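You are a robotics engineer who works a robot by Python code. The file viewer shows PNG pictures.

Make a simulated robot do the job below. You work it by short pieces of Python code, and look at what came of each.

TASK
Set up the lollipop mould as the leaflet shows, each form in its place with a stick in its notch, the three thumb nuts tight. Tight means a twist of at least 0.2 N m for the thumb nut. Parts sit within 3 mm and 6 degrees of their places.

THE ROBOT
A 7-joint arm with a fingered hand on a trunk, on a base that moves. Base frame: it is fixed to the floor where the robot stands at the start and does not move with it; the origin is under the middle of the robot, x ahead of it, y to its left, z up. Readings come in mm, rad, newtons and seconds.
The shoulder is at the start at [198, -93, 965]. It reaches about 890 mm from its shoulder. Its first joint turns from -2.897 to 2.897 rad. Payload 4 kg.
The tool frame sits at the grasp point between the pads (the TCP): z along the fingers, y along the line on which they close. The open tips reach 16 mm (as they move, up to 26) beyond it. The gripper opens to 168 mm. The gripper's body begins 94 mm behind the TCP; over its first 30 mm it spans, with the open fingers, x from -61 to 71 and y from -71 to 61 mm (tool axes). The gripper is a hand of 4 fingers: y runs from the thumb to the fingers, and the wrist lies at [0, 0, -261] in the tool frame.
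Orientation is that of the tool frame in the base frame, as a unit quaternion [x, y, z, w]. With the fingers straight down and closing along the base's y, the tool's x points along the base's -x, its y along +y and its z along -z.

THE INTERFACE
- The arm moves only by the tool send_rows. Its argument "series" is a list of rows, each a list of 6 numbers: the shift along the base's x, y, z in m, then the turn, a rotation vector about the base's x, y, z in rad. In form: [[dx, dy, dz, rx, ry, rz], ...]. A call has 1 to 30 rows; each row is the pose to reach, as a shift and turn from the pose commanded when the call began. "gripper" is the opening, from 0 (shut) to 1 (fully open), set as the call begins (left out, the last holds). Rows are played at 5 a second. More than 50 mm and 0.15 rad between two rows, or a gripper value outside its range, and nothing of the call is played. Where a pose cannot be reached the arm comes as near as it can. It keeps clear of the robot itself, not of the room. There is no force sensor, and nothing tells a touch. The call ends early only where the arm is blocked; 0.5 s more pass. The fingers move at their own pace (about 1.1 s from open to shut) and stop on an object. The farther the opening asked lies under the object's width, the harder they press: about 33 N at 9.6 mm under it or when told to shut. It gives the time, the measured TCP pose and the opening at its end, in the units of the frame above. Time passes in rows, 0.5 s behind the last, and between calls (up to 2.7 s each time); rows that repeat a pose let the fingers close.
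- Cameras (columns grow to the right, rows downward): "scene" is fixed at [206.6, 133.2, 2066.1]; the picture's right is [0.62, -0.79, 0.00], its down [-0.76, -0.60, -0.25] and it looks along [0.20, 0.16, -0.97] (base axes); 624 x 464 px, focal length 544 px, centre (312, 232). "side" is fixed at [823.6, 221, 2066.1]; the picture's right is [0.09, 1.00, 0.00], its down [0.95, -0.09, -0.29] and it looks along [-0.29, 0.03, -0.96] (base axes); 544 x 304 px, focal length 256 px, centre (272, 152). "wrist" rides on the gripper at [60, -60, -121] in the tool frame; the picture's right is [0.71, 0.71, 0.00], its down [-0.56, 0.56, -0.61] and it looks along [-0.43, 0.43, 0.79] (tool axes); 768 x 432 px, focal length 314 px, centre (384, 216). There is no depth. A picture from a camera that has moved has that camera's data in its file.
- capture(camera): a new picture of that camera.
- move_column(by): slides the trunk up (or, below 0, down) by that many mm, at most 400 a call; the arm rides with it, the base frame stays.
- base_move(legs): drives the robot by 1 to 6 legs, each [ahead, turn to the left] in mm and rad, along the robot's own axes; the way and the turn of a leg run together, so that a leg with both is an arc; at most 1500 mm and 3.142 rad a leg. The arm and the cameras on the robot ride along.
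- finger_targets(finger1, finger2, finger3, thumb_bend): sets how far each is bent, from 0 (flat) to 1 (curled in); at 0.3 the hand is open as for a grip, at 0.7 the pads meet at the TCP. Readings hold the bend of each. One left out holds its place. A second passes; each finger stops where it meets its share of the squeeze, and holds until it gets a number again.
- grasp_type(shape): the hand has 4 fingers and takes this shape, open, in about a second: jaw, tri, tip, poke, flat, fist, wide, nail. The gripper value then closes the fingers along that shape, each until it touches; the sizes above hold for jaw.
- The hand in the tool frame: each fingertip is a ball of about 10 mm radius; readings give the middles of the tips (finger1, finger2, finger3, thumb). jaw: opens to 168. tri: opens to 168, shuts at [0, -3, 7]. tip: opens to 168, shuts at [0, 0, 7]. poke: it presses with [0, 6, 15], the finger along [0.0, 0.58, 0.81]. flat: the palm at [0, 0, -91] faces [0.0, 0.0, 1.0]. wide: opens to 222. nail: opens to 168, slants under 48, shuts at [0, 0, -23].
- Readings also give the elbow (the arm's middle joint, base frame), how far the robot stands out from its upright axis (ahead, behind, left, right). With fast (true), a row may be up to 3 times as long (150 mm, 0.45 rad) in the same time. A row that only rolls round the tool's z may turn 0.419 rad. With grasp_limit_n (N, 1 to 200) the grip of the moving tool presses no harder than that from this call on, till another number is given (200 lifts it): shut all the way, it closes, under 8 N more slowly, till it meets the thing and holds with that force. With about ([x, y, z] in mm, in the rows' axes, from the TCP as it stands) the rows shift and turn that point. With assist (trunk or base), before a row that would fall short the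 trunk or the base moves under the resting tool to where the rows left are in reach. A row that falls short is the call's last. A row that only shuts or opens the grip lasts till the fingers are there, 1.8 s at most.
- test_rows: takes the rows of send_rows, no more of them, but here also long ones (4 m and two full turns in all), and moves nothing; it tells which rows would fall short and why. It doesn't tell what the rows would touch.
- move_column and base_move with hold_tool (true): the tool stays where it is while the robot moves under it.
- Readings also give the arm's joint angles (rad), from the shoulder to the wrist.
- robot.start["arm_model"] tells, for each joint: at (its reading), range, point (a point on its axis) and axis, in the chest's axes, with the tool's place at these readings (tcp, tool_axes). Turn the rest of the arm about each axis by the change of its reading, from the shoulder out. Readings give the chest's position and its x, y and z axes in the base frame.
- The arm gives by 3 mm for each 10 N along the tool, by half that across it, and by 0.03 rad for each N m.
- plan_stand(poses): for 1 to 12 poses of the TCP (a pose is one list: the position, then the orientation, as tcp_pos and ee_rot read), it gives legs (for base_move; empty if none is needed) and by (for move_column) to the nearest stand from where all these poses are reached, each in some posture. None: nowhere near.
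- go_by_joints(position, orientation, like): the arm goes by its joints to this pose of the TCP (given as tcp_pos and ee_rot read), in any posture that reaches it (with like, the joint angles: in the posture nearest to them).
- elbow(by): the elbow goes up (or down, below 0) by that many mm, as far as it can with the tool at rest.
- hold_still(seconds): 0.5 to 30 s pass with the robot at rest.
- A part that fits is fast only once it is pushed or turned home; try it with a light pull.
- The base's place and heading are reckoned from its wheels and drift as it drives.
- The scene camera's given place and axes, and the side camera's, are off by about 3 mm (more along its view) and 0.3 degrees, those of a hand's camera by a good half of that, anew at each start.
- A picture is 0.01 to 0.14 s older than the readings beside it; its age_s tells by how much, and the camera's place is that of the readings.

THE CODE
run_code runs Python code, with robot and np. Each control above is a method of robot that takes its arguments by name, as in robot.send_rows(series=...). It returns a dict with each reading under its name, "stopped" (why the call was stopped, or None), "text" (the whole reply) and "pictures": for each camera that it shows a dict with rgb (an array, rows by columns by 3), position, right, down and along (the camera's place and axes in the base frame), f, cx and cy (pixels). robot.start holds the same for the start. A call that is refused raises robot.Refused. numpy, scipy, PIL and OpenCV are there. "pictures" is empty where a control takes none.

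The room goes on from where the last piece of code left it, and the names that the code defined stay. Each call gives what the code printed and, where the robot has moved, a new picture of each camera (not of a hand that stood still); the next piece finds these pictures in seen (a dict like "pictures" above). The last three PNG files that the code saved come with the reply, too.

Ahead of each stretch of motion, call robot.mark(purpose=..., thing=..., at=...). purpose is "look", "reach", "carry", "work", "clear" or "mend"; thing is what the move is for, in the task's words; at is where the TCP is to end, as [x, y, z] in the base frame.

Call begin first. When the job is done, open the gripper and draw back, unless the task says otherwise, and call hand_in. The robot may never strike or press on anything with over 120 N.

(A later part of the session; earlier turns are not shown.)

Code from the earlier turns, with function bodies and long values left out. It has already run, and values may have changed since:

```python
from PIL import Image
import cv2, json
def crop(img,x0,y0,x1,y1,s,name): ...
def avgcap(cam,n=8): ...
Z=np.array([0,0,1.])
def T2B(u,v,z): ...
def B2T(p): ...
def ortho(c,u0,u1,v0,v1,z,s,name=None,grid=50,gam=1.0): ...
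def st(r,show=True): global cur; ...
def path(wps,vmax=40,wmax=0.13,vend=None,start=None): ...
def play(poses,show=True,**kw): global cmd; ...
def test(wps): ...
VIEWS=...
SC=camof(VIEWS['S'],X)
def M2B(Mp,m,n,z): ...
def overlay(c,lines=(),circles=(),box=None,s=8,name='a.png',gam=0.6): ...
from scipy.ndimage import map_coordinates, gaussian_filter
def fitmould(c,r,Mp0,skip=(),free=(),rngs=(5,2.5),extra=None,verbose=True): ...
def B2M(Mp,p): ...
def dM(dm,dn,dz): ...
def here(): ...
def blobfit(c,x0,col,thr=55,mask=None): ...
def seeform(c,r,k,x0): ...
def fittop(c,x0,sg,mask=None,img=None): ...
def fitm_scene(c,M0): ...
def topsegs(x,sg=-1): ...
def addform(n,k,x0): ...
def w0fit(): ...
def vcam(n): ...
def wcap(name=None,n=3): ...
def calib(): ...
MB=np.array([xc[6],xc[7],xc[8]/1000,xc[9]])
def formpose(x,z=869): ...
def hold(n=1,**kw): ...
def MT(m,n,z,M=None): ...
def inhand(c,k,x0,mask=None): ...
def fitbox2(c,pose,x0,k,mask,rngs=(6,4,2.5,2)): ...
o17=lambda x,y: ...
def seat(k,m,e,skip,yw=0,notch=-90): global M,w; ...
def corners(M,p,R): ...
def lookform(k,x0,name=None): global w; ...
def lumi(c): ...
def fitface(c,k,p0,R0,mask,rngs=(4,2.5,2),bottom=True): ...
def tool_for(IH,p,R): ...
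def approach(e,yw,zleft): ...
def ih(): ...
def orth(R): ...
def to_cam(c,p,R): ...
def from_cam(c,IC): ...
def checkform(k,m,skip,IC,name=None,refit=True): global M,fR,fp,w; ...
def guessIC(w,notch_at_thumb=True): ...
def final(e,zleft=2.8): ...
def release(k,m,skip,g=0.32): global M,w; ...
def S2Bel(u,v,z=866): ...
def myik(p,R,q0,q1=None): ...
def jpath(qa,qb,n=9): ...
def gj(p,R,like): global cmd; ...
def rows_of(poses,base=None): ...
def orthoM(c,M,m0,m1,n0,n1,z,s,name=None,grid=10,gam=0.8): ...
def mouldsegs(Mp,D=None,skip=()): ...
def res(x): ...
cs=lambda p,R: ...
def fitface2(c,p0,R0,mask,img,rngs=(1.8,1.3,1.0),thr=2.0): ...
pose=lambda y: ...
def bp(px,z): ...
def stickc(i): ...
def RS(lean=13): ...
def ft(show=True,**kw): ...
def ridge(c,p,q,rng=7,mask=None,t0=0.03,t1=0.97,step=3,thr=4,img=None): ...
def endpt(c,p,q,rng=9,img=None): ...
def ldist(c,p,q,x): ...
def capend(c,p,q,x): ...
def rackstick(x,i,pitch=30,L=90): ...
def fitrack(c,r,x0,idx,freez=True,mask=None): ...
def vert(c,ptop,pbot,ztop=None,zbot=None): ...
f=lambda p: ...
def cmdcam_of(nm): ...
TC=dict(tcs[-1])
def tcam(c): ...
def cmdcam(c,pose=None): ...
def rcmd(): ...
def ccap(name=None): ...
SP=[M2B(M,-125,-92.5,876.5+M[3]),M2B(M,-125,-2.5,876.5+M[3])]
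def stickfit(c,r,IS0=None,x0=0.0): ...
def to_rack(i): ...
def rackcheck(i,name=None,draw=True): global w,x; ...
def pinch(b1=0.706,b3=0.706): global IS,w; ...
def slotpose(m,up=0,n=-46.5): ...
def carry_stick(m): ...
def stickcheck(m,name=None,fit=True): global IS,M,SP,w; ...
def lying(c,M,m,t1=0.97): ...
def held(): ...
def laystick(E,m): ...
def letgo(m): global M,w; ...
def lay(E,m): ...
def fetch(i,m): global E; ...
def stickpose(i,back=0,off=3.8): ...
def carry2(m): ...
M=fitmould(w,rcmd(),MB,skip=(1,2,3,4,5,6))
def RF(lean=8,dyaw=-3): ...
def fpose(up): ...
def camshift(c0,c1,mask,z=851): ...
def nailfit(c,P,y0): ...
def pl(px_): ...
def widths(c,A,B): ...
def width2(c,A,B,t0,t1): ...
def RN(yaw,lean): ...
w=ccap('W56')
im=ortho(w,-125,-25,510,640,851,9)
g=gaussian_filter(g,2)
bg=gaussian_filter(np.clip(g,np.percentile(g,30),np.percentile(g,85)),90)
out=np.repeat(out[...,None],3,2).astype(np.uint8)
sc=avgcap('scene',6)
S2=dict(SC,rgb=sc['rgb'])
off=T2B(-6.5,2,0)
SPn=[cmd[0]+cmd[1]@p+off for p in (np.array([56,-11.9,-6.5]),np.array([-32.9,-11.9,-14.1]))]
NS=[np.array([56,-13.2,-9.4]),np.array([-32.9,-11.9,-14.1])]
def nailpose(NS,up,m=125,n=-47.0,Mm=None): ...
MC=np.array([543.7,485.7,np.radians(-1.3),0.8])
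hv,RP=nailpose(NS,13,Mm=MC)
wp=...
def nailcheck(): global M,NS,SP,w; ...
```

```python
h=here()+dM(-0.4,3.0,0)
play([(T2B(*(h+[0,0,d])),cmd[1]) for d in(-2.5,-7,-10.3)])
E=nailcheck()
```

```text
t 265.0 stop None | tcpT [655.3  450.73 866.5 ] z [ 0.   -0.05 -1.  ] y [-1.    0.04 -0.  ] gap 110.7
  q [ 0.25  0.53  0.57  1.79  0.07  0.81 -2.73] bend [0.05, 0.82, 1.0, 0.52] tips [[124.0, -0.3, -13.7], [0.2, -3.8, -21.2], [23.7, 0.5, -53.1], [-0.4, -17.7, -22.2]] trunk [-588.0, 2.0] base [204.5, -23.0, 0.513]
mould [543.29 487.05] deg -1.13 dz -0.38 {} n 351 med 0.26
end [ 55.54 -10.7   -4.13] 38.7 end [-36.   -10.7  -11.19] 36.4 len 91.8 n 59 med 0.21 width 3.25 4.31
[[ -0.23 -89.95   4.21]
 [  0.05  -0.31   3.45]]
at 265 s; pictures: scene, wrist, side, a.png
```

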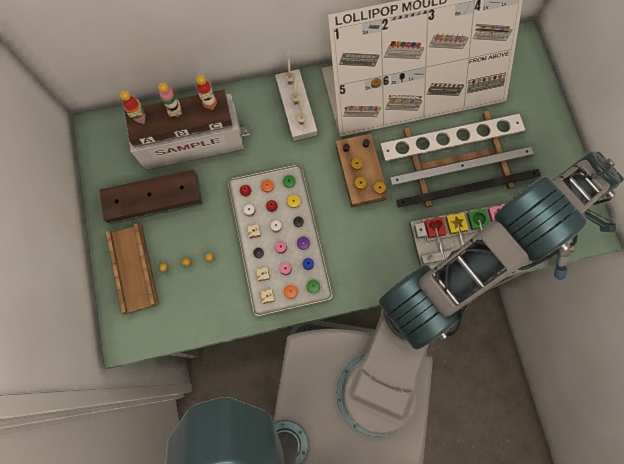

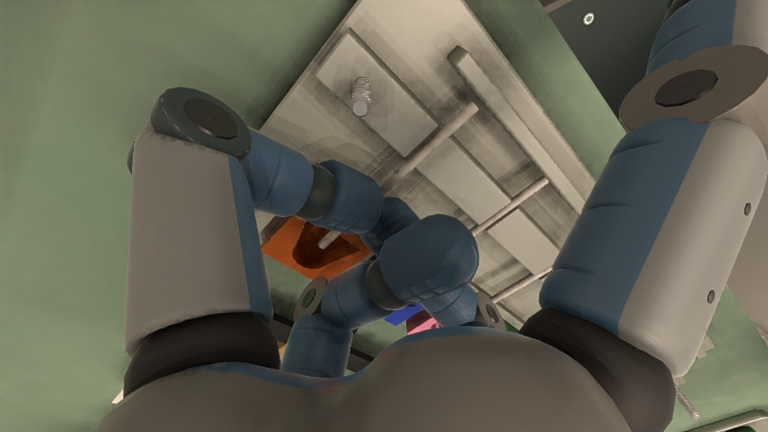

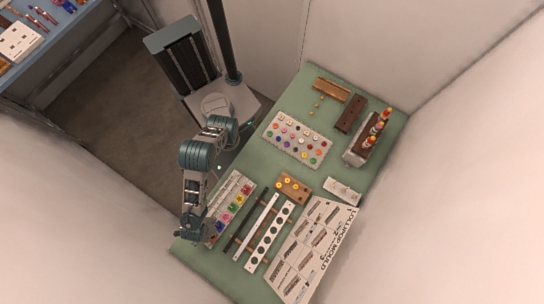

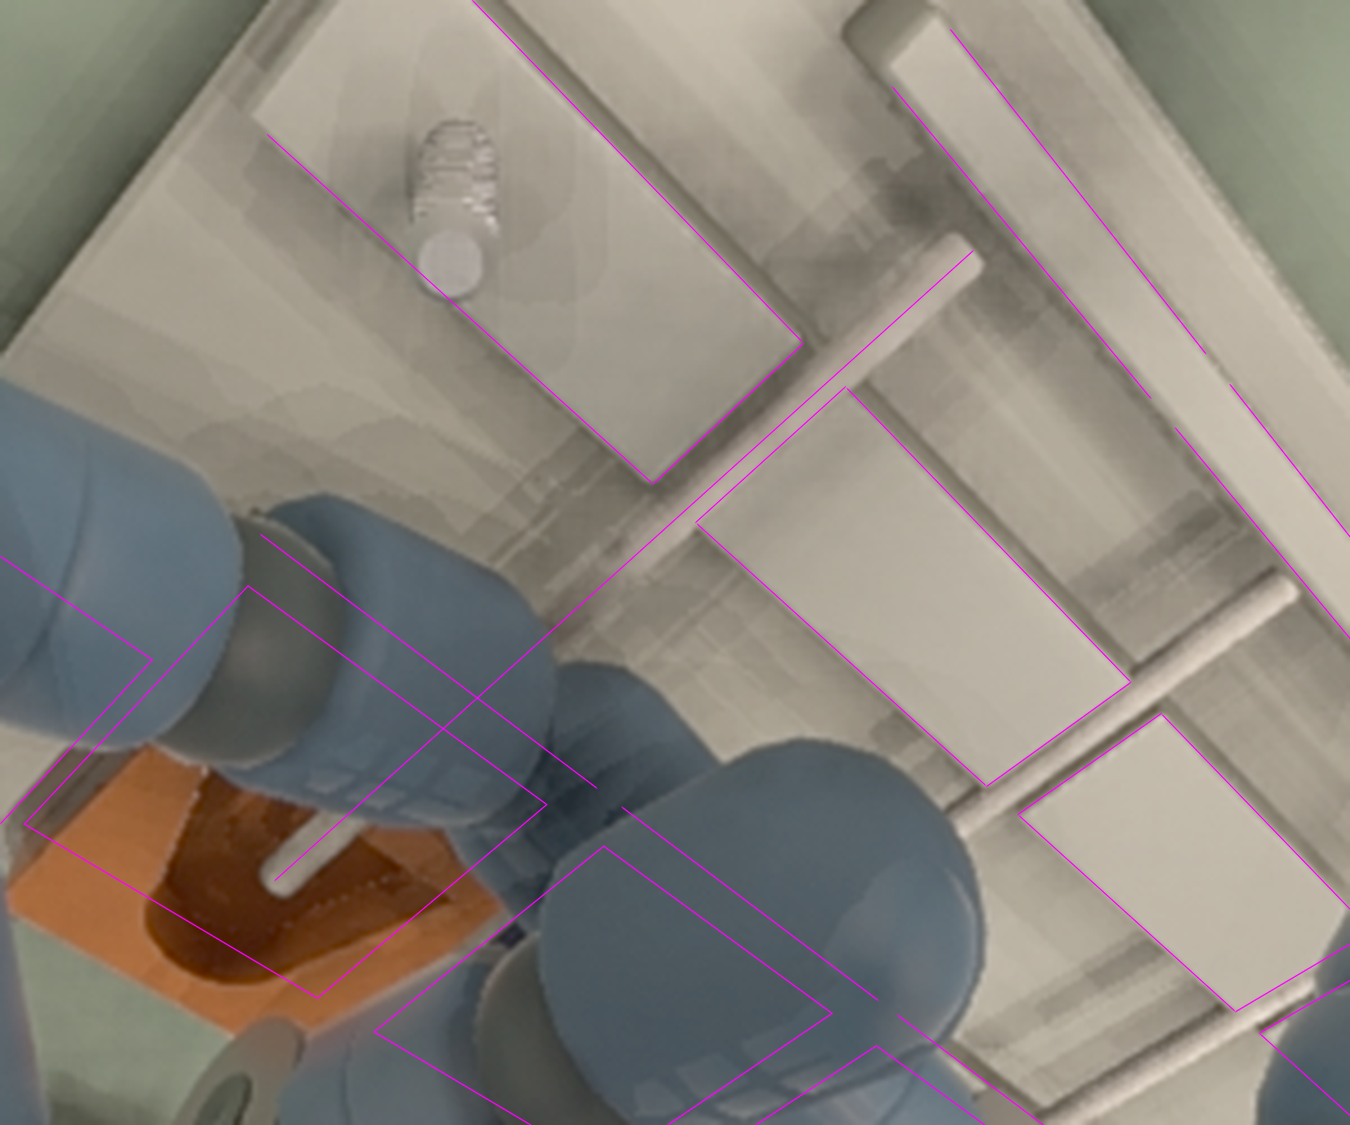

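```python
h=here()+dM(0.1,-1.3,0)
play([(T2B(*(h+[0,0,d])),cmd[1]) for d in(-1.5,-3.6)])
E=nailcheck()
```

```text
t 265.6 stop None | tcpT [656.5  448.34 863.7 ] z [ 0.   -0.05 -1.  ] y [-1.    0.04 -0.  ] gap 110.7
  q [ 0.25  0.54  0.57  1.79  0.07  0.8  -2.73] bend [0.05, 0.82, 1.0, 0.52] tips [[124.0, -0.3, -13.7], [0.2, -3.8, -21.2], [23.7, 0.5, -53.1], [0.2, -17.3, -23.0]] trunk [-588.0, 2.0] base [204.5, -23.0, 0.513]
mould [543.48 487.13] deg -1.07 dz -1.11 {} n 345 med 0.25
end [ 55.32 -10.7   -2.53] 27.2 end [-35.29 -10.7  -12.57] 32.5 len 91.2 n 60 med 0.15 width 3.02 4.15
[[ -0.41 -91.33  -0.19]
 [ -0.05  -2.44   1.97]]
at 266 s; pictures: scene, wrist, side, a.png
```

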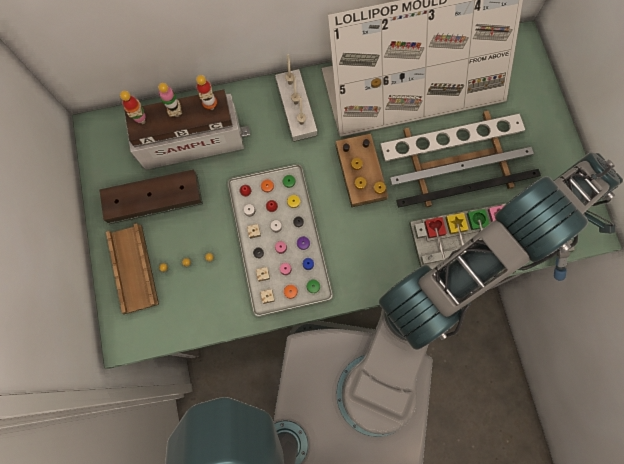

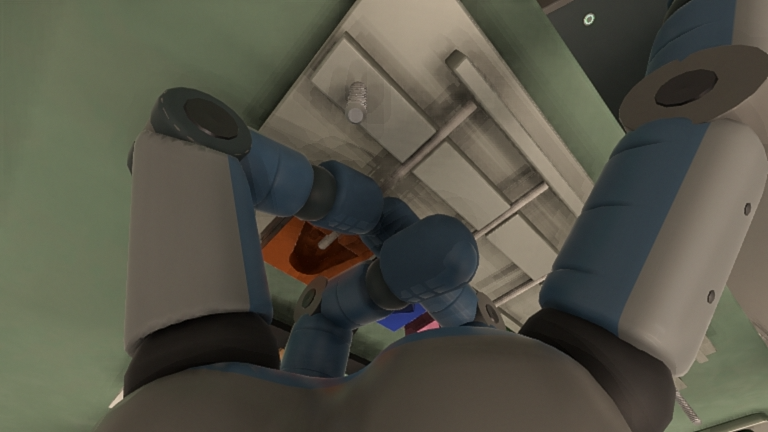

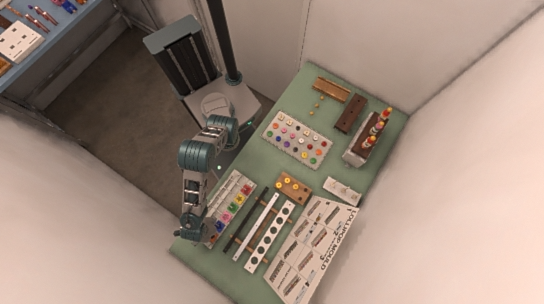

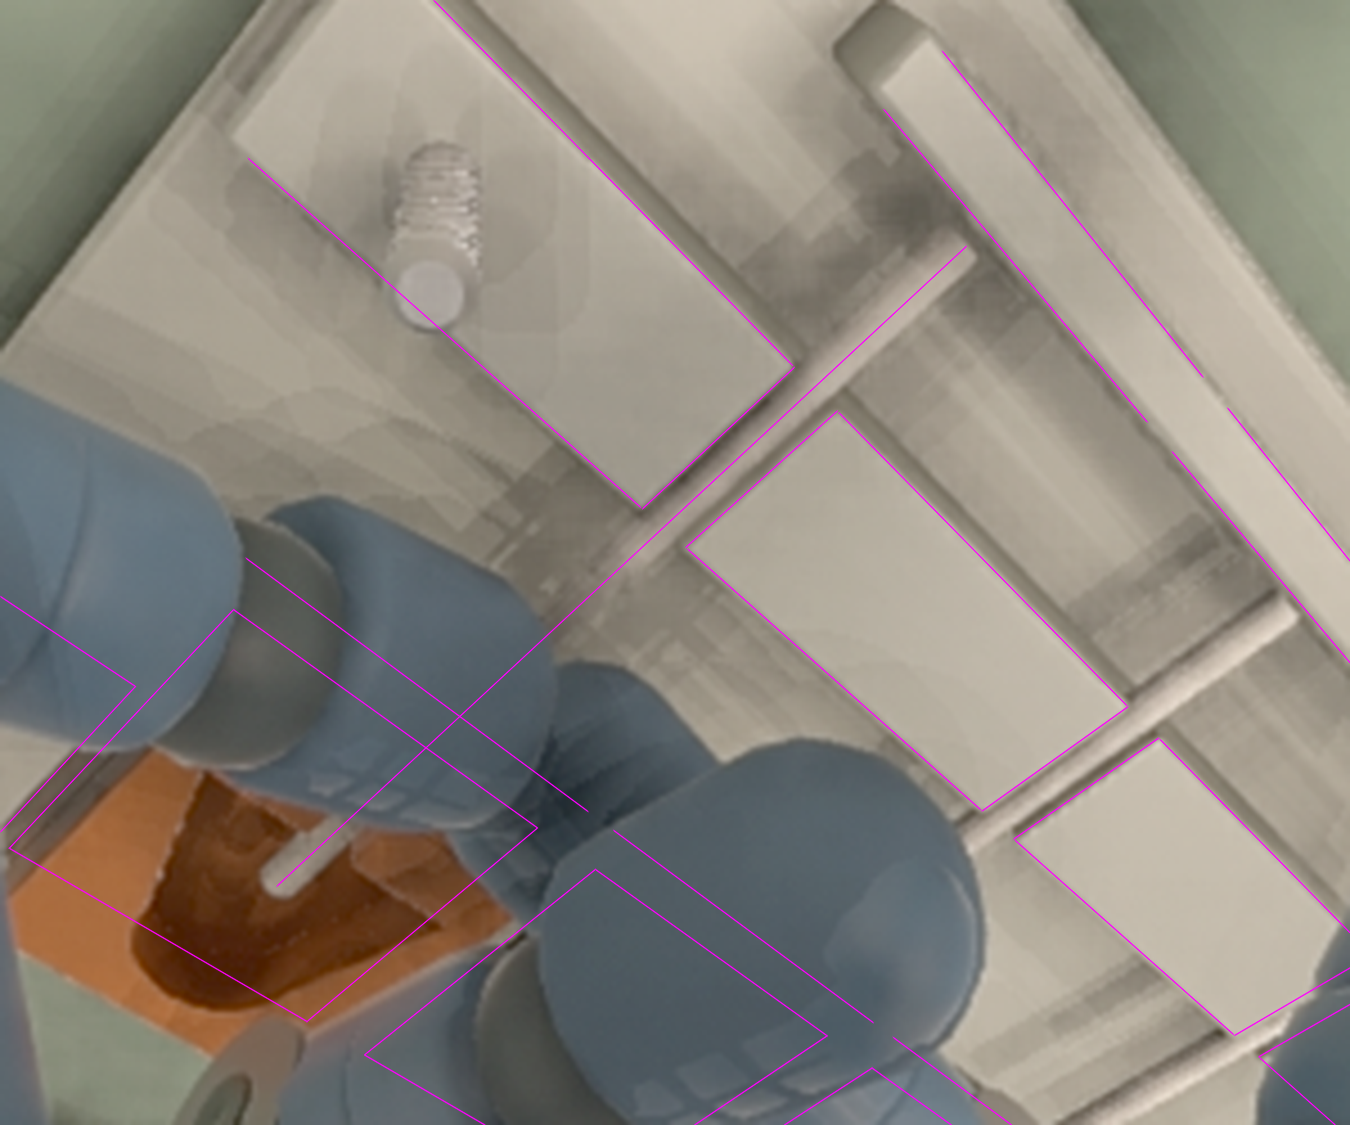

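```python
robot.mark(purpose='clear',thing='stick',at=T2B(*(here()+dM(5,0,50))).round().tolist())
ft(finger2=0.66)
w=ccap();M=fitmould(w,rcmd(),M,skip=(1,2,3,4,5,6));L=[lying(w,M,125,0.4),lying(w,M,75,0.4)]
print([B2M(M,cmd[0]+cmd[1]@np.array(t)) for t in cur['fingertips']])
overlay(w,[s[:2] for s in mouldsegs(M)]+L,[],(260,50,560,300),4.5)
```

```text
t 266.9 stop None | tcpT [656.47 448.7  863.2 ] z [ 0.   -0.05 -1.  ] y [-1.    0.04 -0.  ] gap 110.6
  q [ 0.25  0.54  0.57  1.79  0.07  0.79 -2.73] bend [0.05, 0.77, 1.0, 0.53] tips [[124.0, -0.3, -13.7], [0.7, 1.8, -10.6], [23.7, 0.5, -53.1], [0.4, -16.3, -23.4]] trunk [-588.0, 2.0] base [204.5, -23.0, 0.513]
mould [543.53 486.87] deg -1.13 dz -0.68 {} n 348 med 0.29
stick 125 m err -0.83 yaw -0.81 ends [-91.3  -1.1] 39
stick 75 m err -1.02 yaw -1.00 ends [-92.4  -0.6] 18
[array([ 110.52, -158.8 ,  884.45]), array([110.6 , -35.81, 874.85]), array([111.5 , -56.56, 918.5 ]), array([128.7 , -35.16, 887.63])]
at 267 s; pictures: scene, wrist, side, a.png
```

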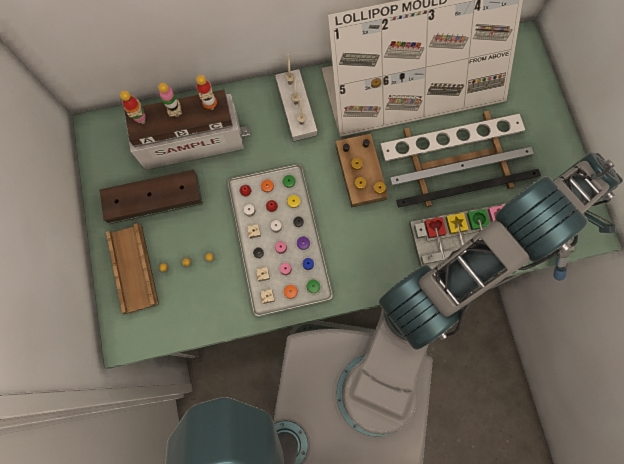

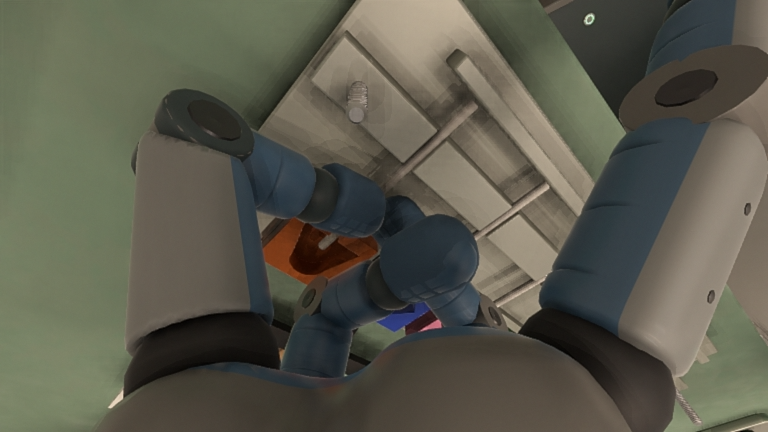

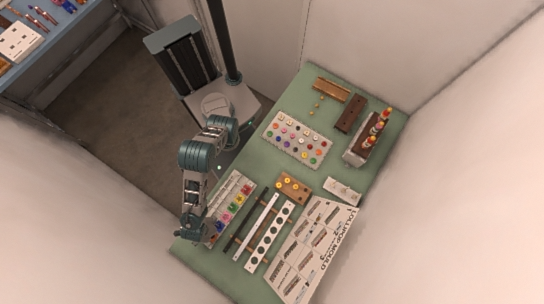

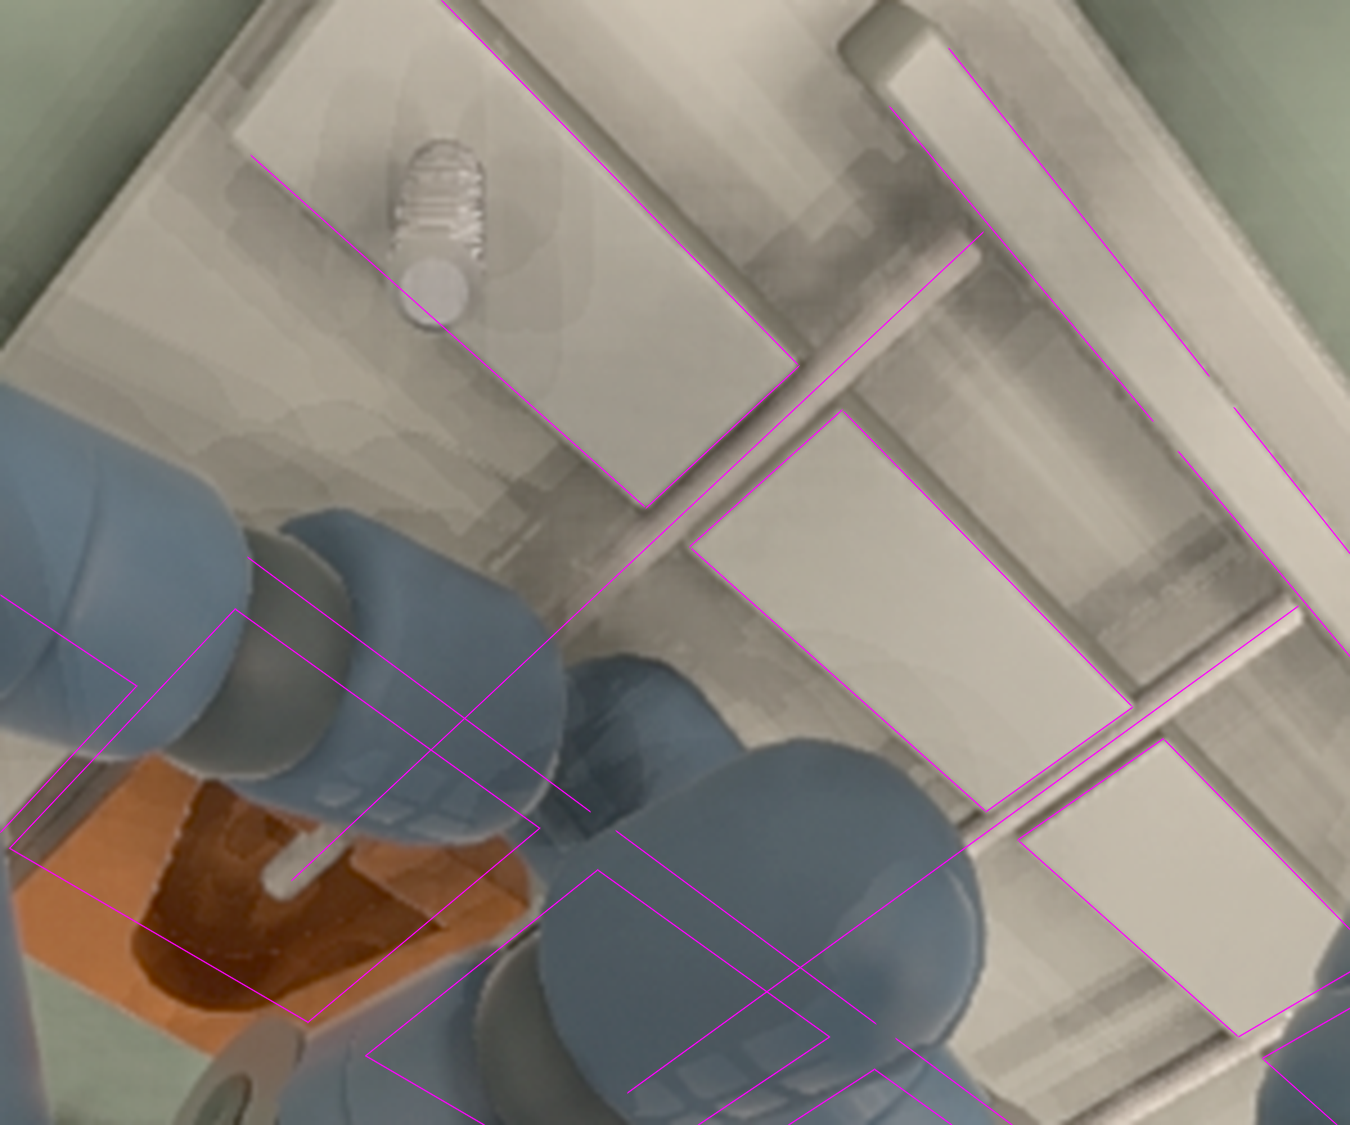

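```python
h=here()
play([(T2B(*(h+d)),cmd[1]) for d in([0,0,4],[0,0,13],[0,0,28],[-2,2,46],[-6,6,62],[-9,9,70])],grasp_limit_n=200)
w=ccap('W57');M=fitmould(w,rcmd(),M,skip=(1,2,3,4,5,6));L=[lying(w,M,m) for m in(125,75,25)]
overlay(w,[s[:2] for s in mouldsegs(M)]+L,[],(260,30,580,300),4.3)
```

```text
t 268.6 stop None | tcpT [647.02 459.45 933.6 ] z [ 0.   -0.06 -1.  ] y [-1.    0.04 -0.  ] gap 110.6
  q [ 0.24  0.51  0.42  1.76  0.09  0.98 -2.72] bend [0.05, 0.66, 1.0, 0.53] tips [[124.0, -0.3, -13.7], [-0.9, 18.6, 5.6], [23.7, 0.5, -53.1], [0.4, -16.3, -23.4]] trunk [-588.0, 2.0] base [204.5, -23.0, 0.513]
mould [544.15 486.32] deg -1.13 dz 0.63 {} n 505 med 0.17
stick 125 m err -0.49 yaw -0.48 ends [-91.3  -1.5] 77
stick 75 m err -0.77 yaw -0.75 ends [-92.3  -2.3] 69
stick 25 m err -0.42 yaw -0.02 ends [-91.8  -2.7] 39
at 269 s; pictures: scene, wrist, side, a.png
```

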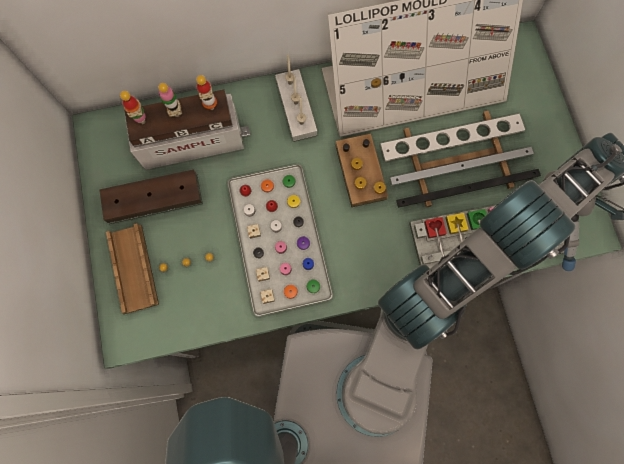

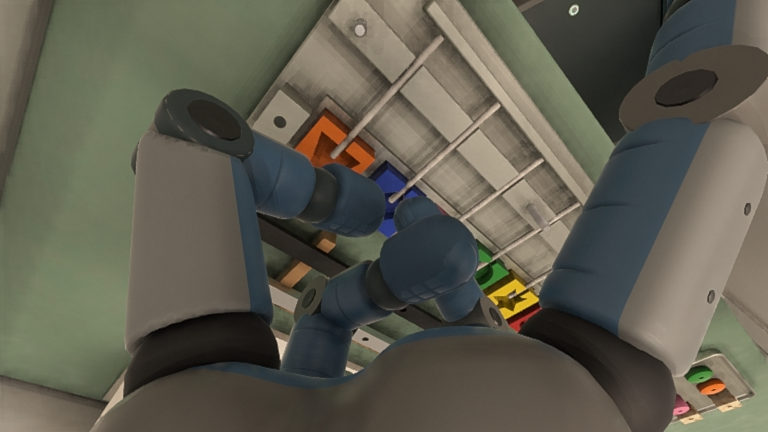

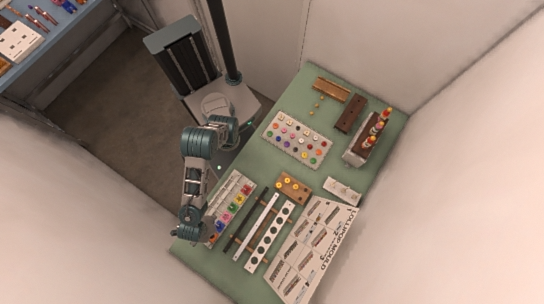

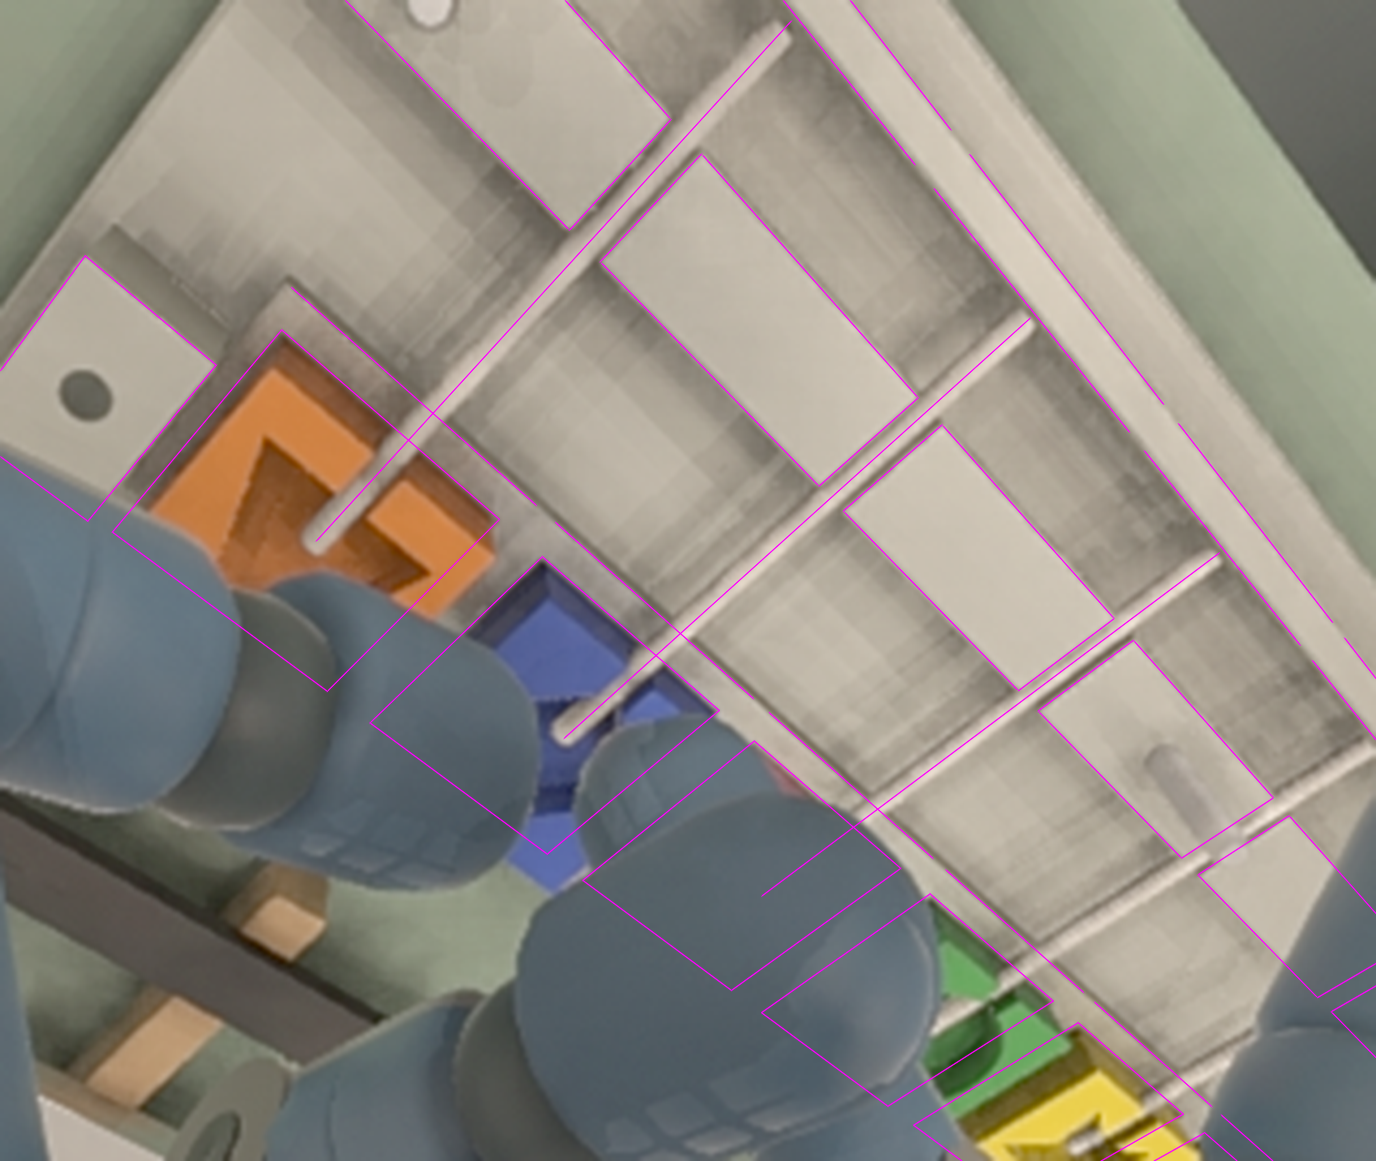

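```python
def cc(nm):
    v=VIEWS[nm];return cmdcam(vcam(nm),v['cmd']) if 'cmd' in v else vcam(nm)
for nm,f in(('W10','a.png'),('W5','b.png'),('W26','c.png')):
    c=vcam(nm);Image.fromarray((255*(c['rgb']/255.)**0.6).astype(np.uint8)).resize((1536,864),Image.LANCZOS).save(f)
```

```text
at 269 s; pictures: a.png, b.png, c.png
```

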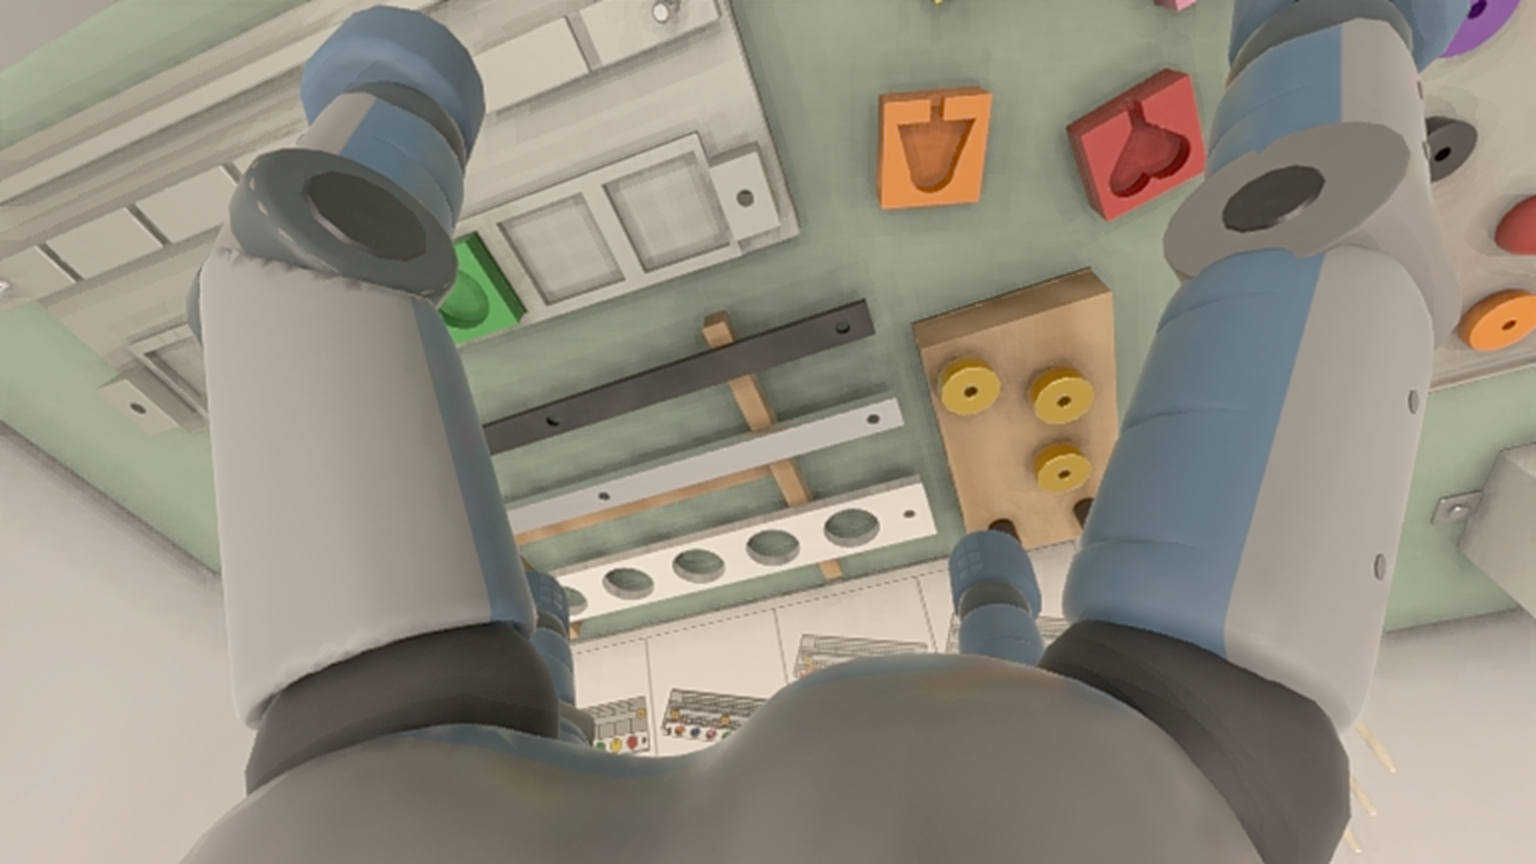

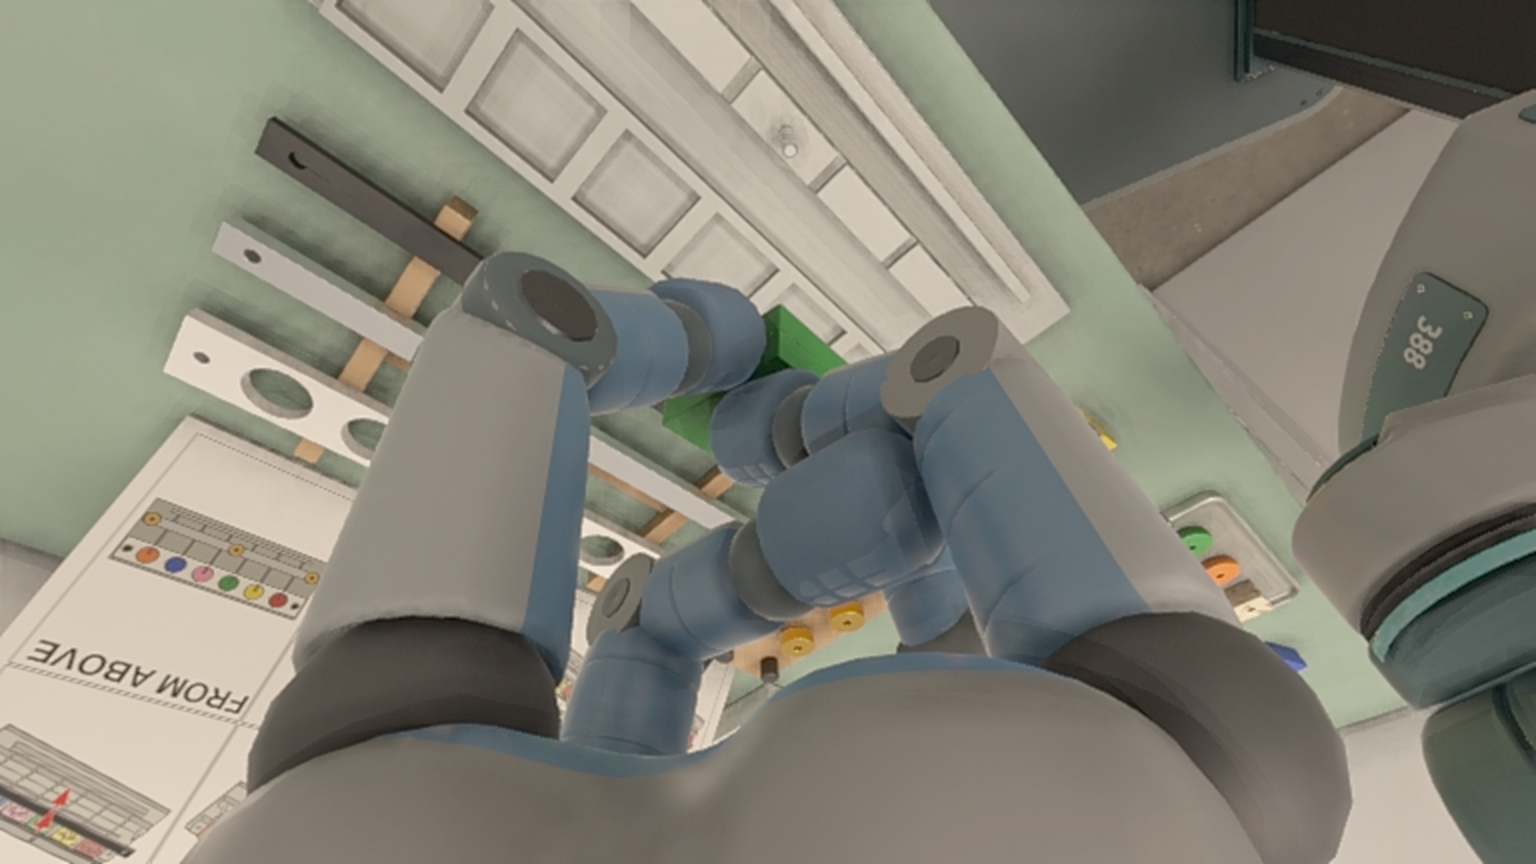

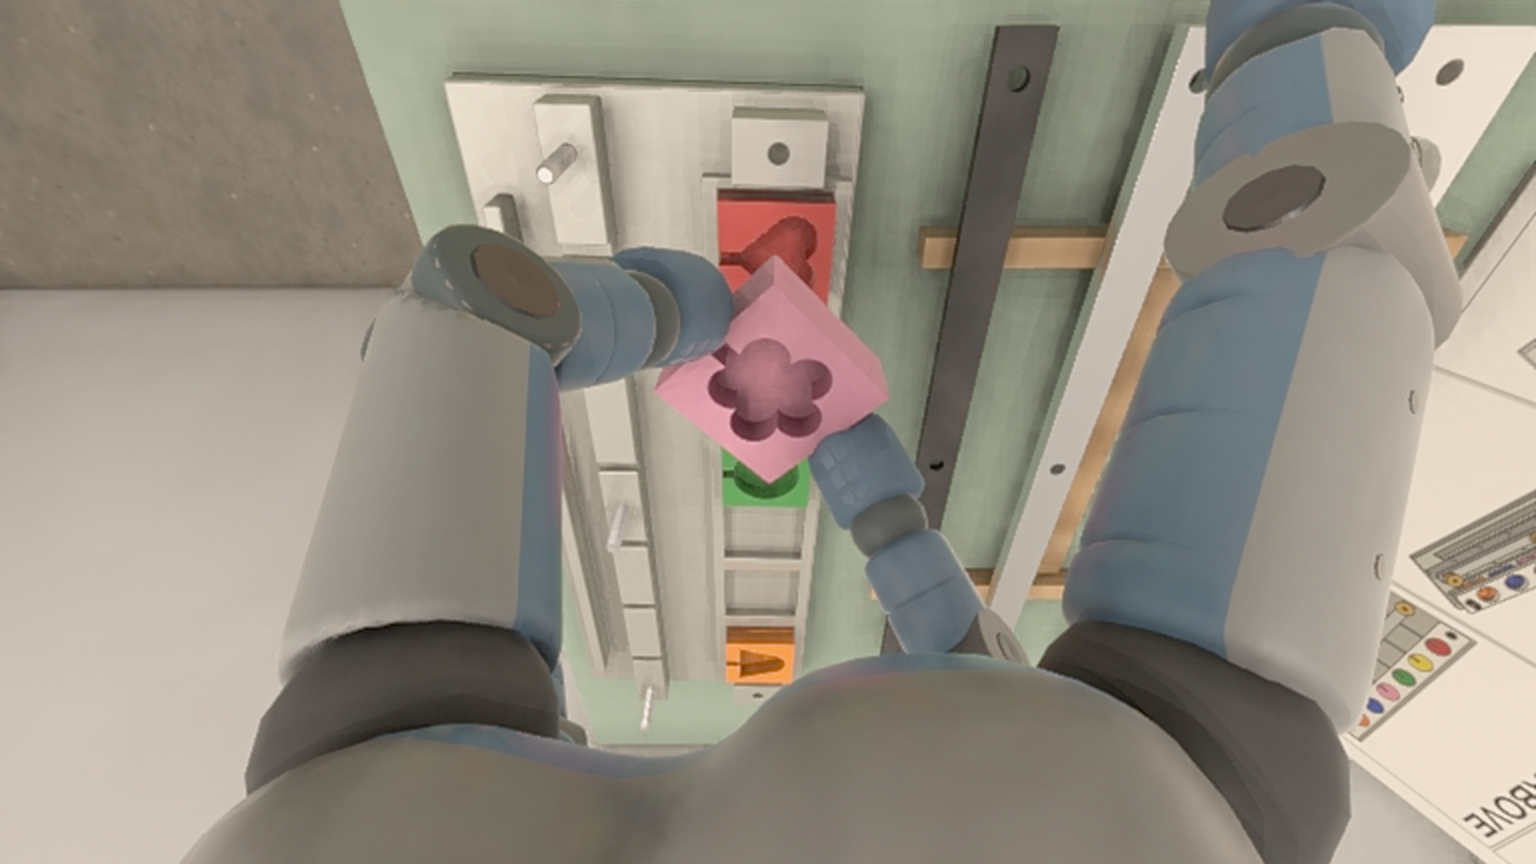

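```python
c=cc('W26');M26=fitmould(c,dict(VIEWS['W26']['r']),MB,skip=(1,2,3,4,5,6))
im=(255*np.clip(c['rgb']/200.,0,1)**0.55).astype(np.uint8)
crop(im,450,0,620,140,8,'a.png')
crop(im,250,30,430,130,8,'b.png')
ortho(c,330,560,540,650,871,6,'c.png',grid=10,gam=0.55)
print(B2T(c['position']))
```

```text
mould [543.8  486.52] deg -1.33 dz 0.76 {} n 235 med 0.19
[ 332.21  486.98 1091.06]
at 269 s; pictures: a.png, b.png, c.png
```

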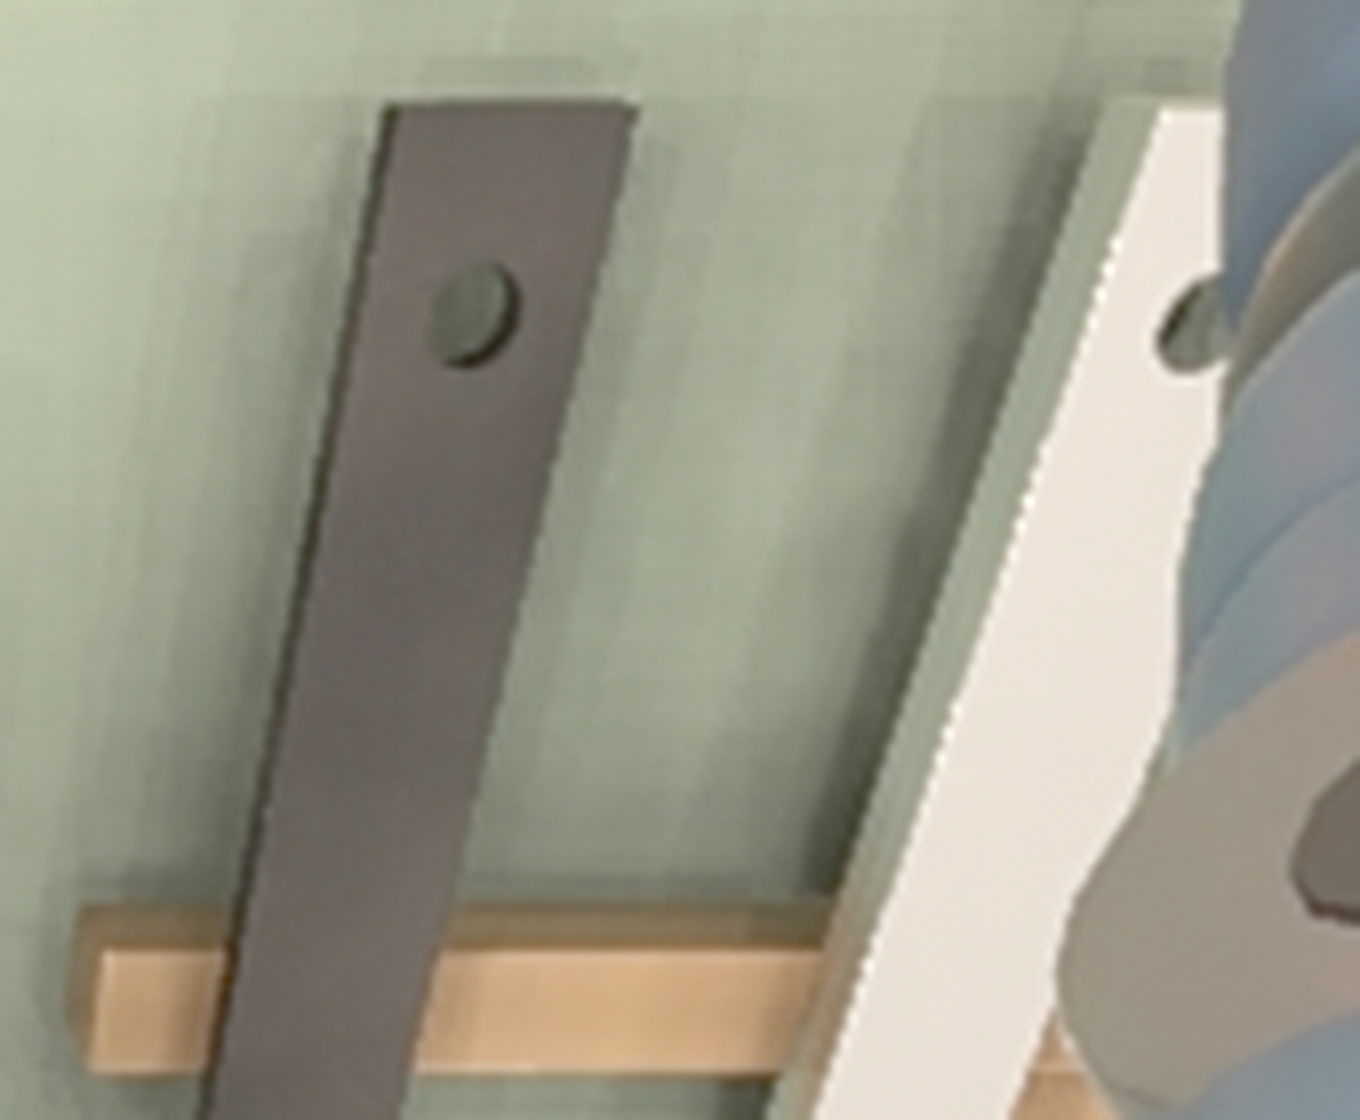

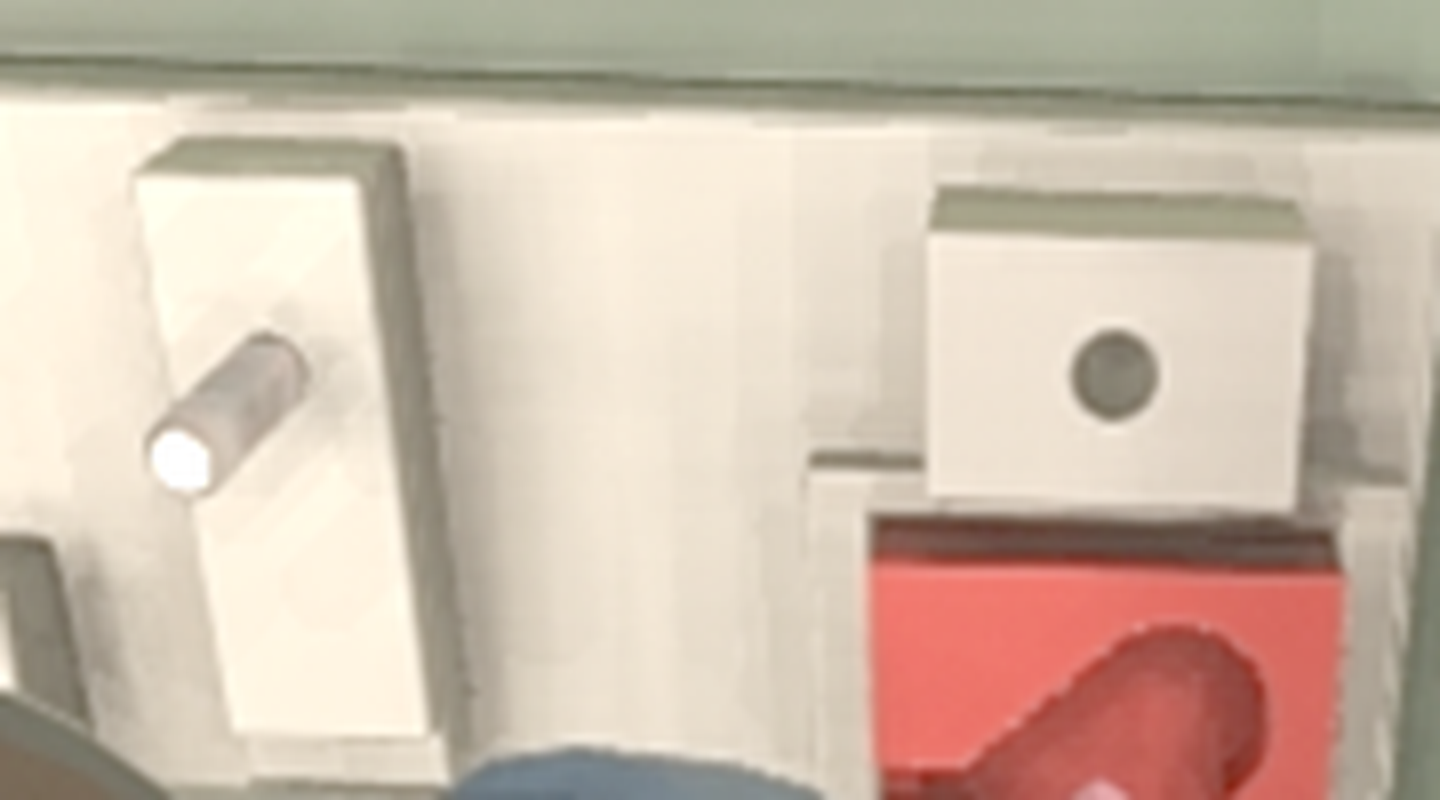

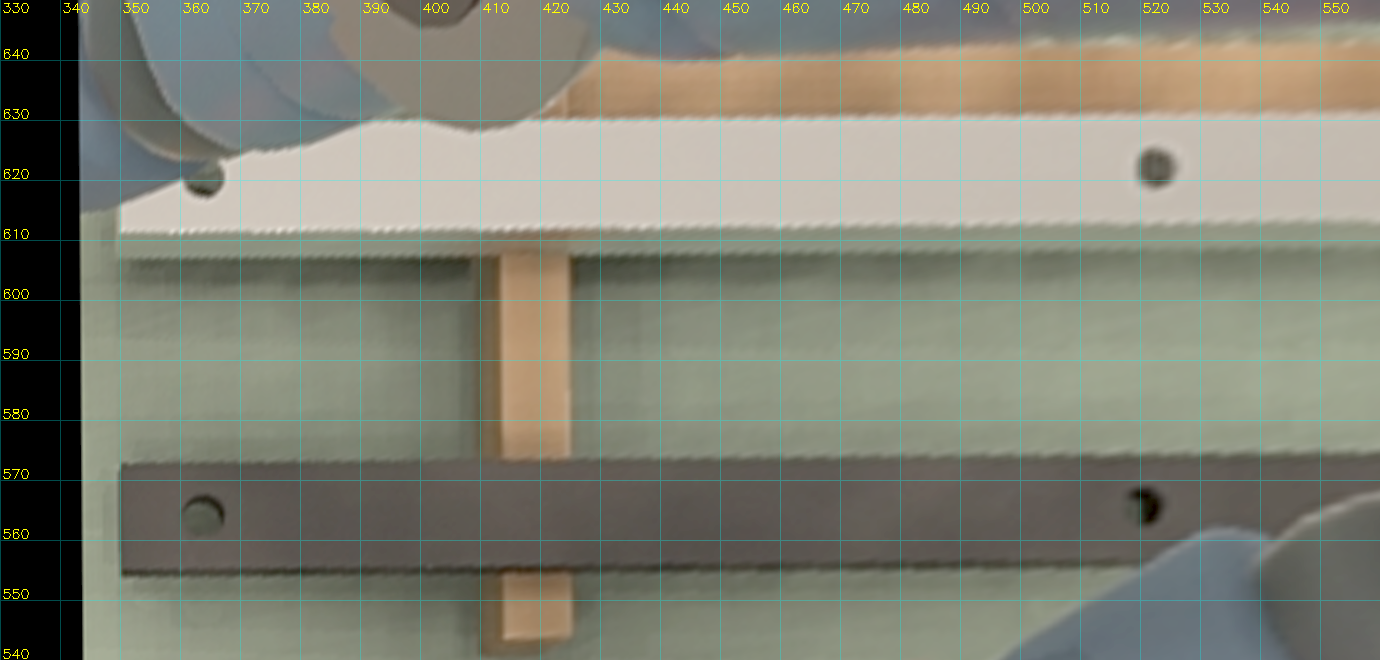

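```python
ims=[]
for nm in('W10','W41','W5','W31','W27'):
    c=cc(nm);print(nm,B2T(c['position']).round())
    ims.append(ortho(c,390,660,590,690,864.6,4.5,'t.png',grid=10,gam=0.6));ims[-1]=np.array(Image.open('t.png'))
Image.fromarray(np.vstack(ims[:3])).save('a.png');Image.fromarray(np.vstack(ims[3:])).save('b.png')
ortho(SC,330,720,540,760,864.6,3.5,'c.png',grid=20,gam=0.7)
```

```text
W10 [ 346.  418. 1132.]
W41 [ 544.  393. 1068.]
W5 [ 605.  380. 1148.]
W31 [ 558.  424. 1023.]
W27 [ 508.  425. 1022.]
at 269 s; pictures: a.png, b.png, c.png
```

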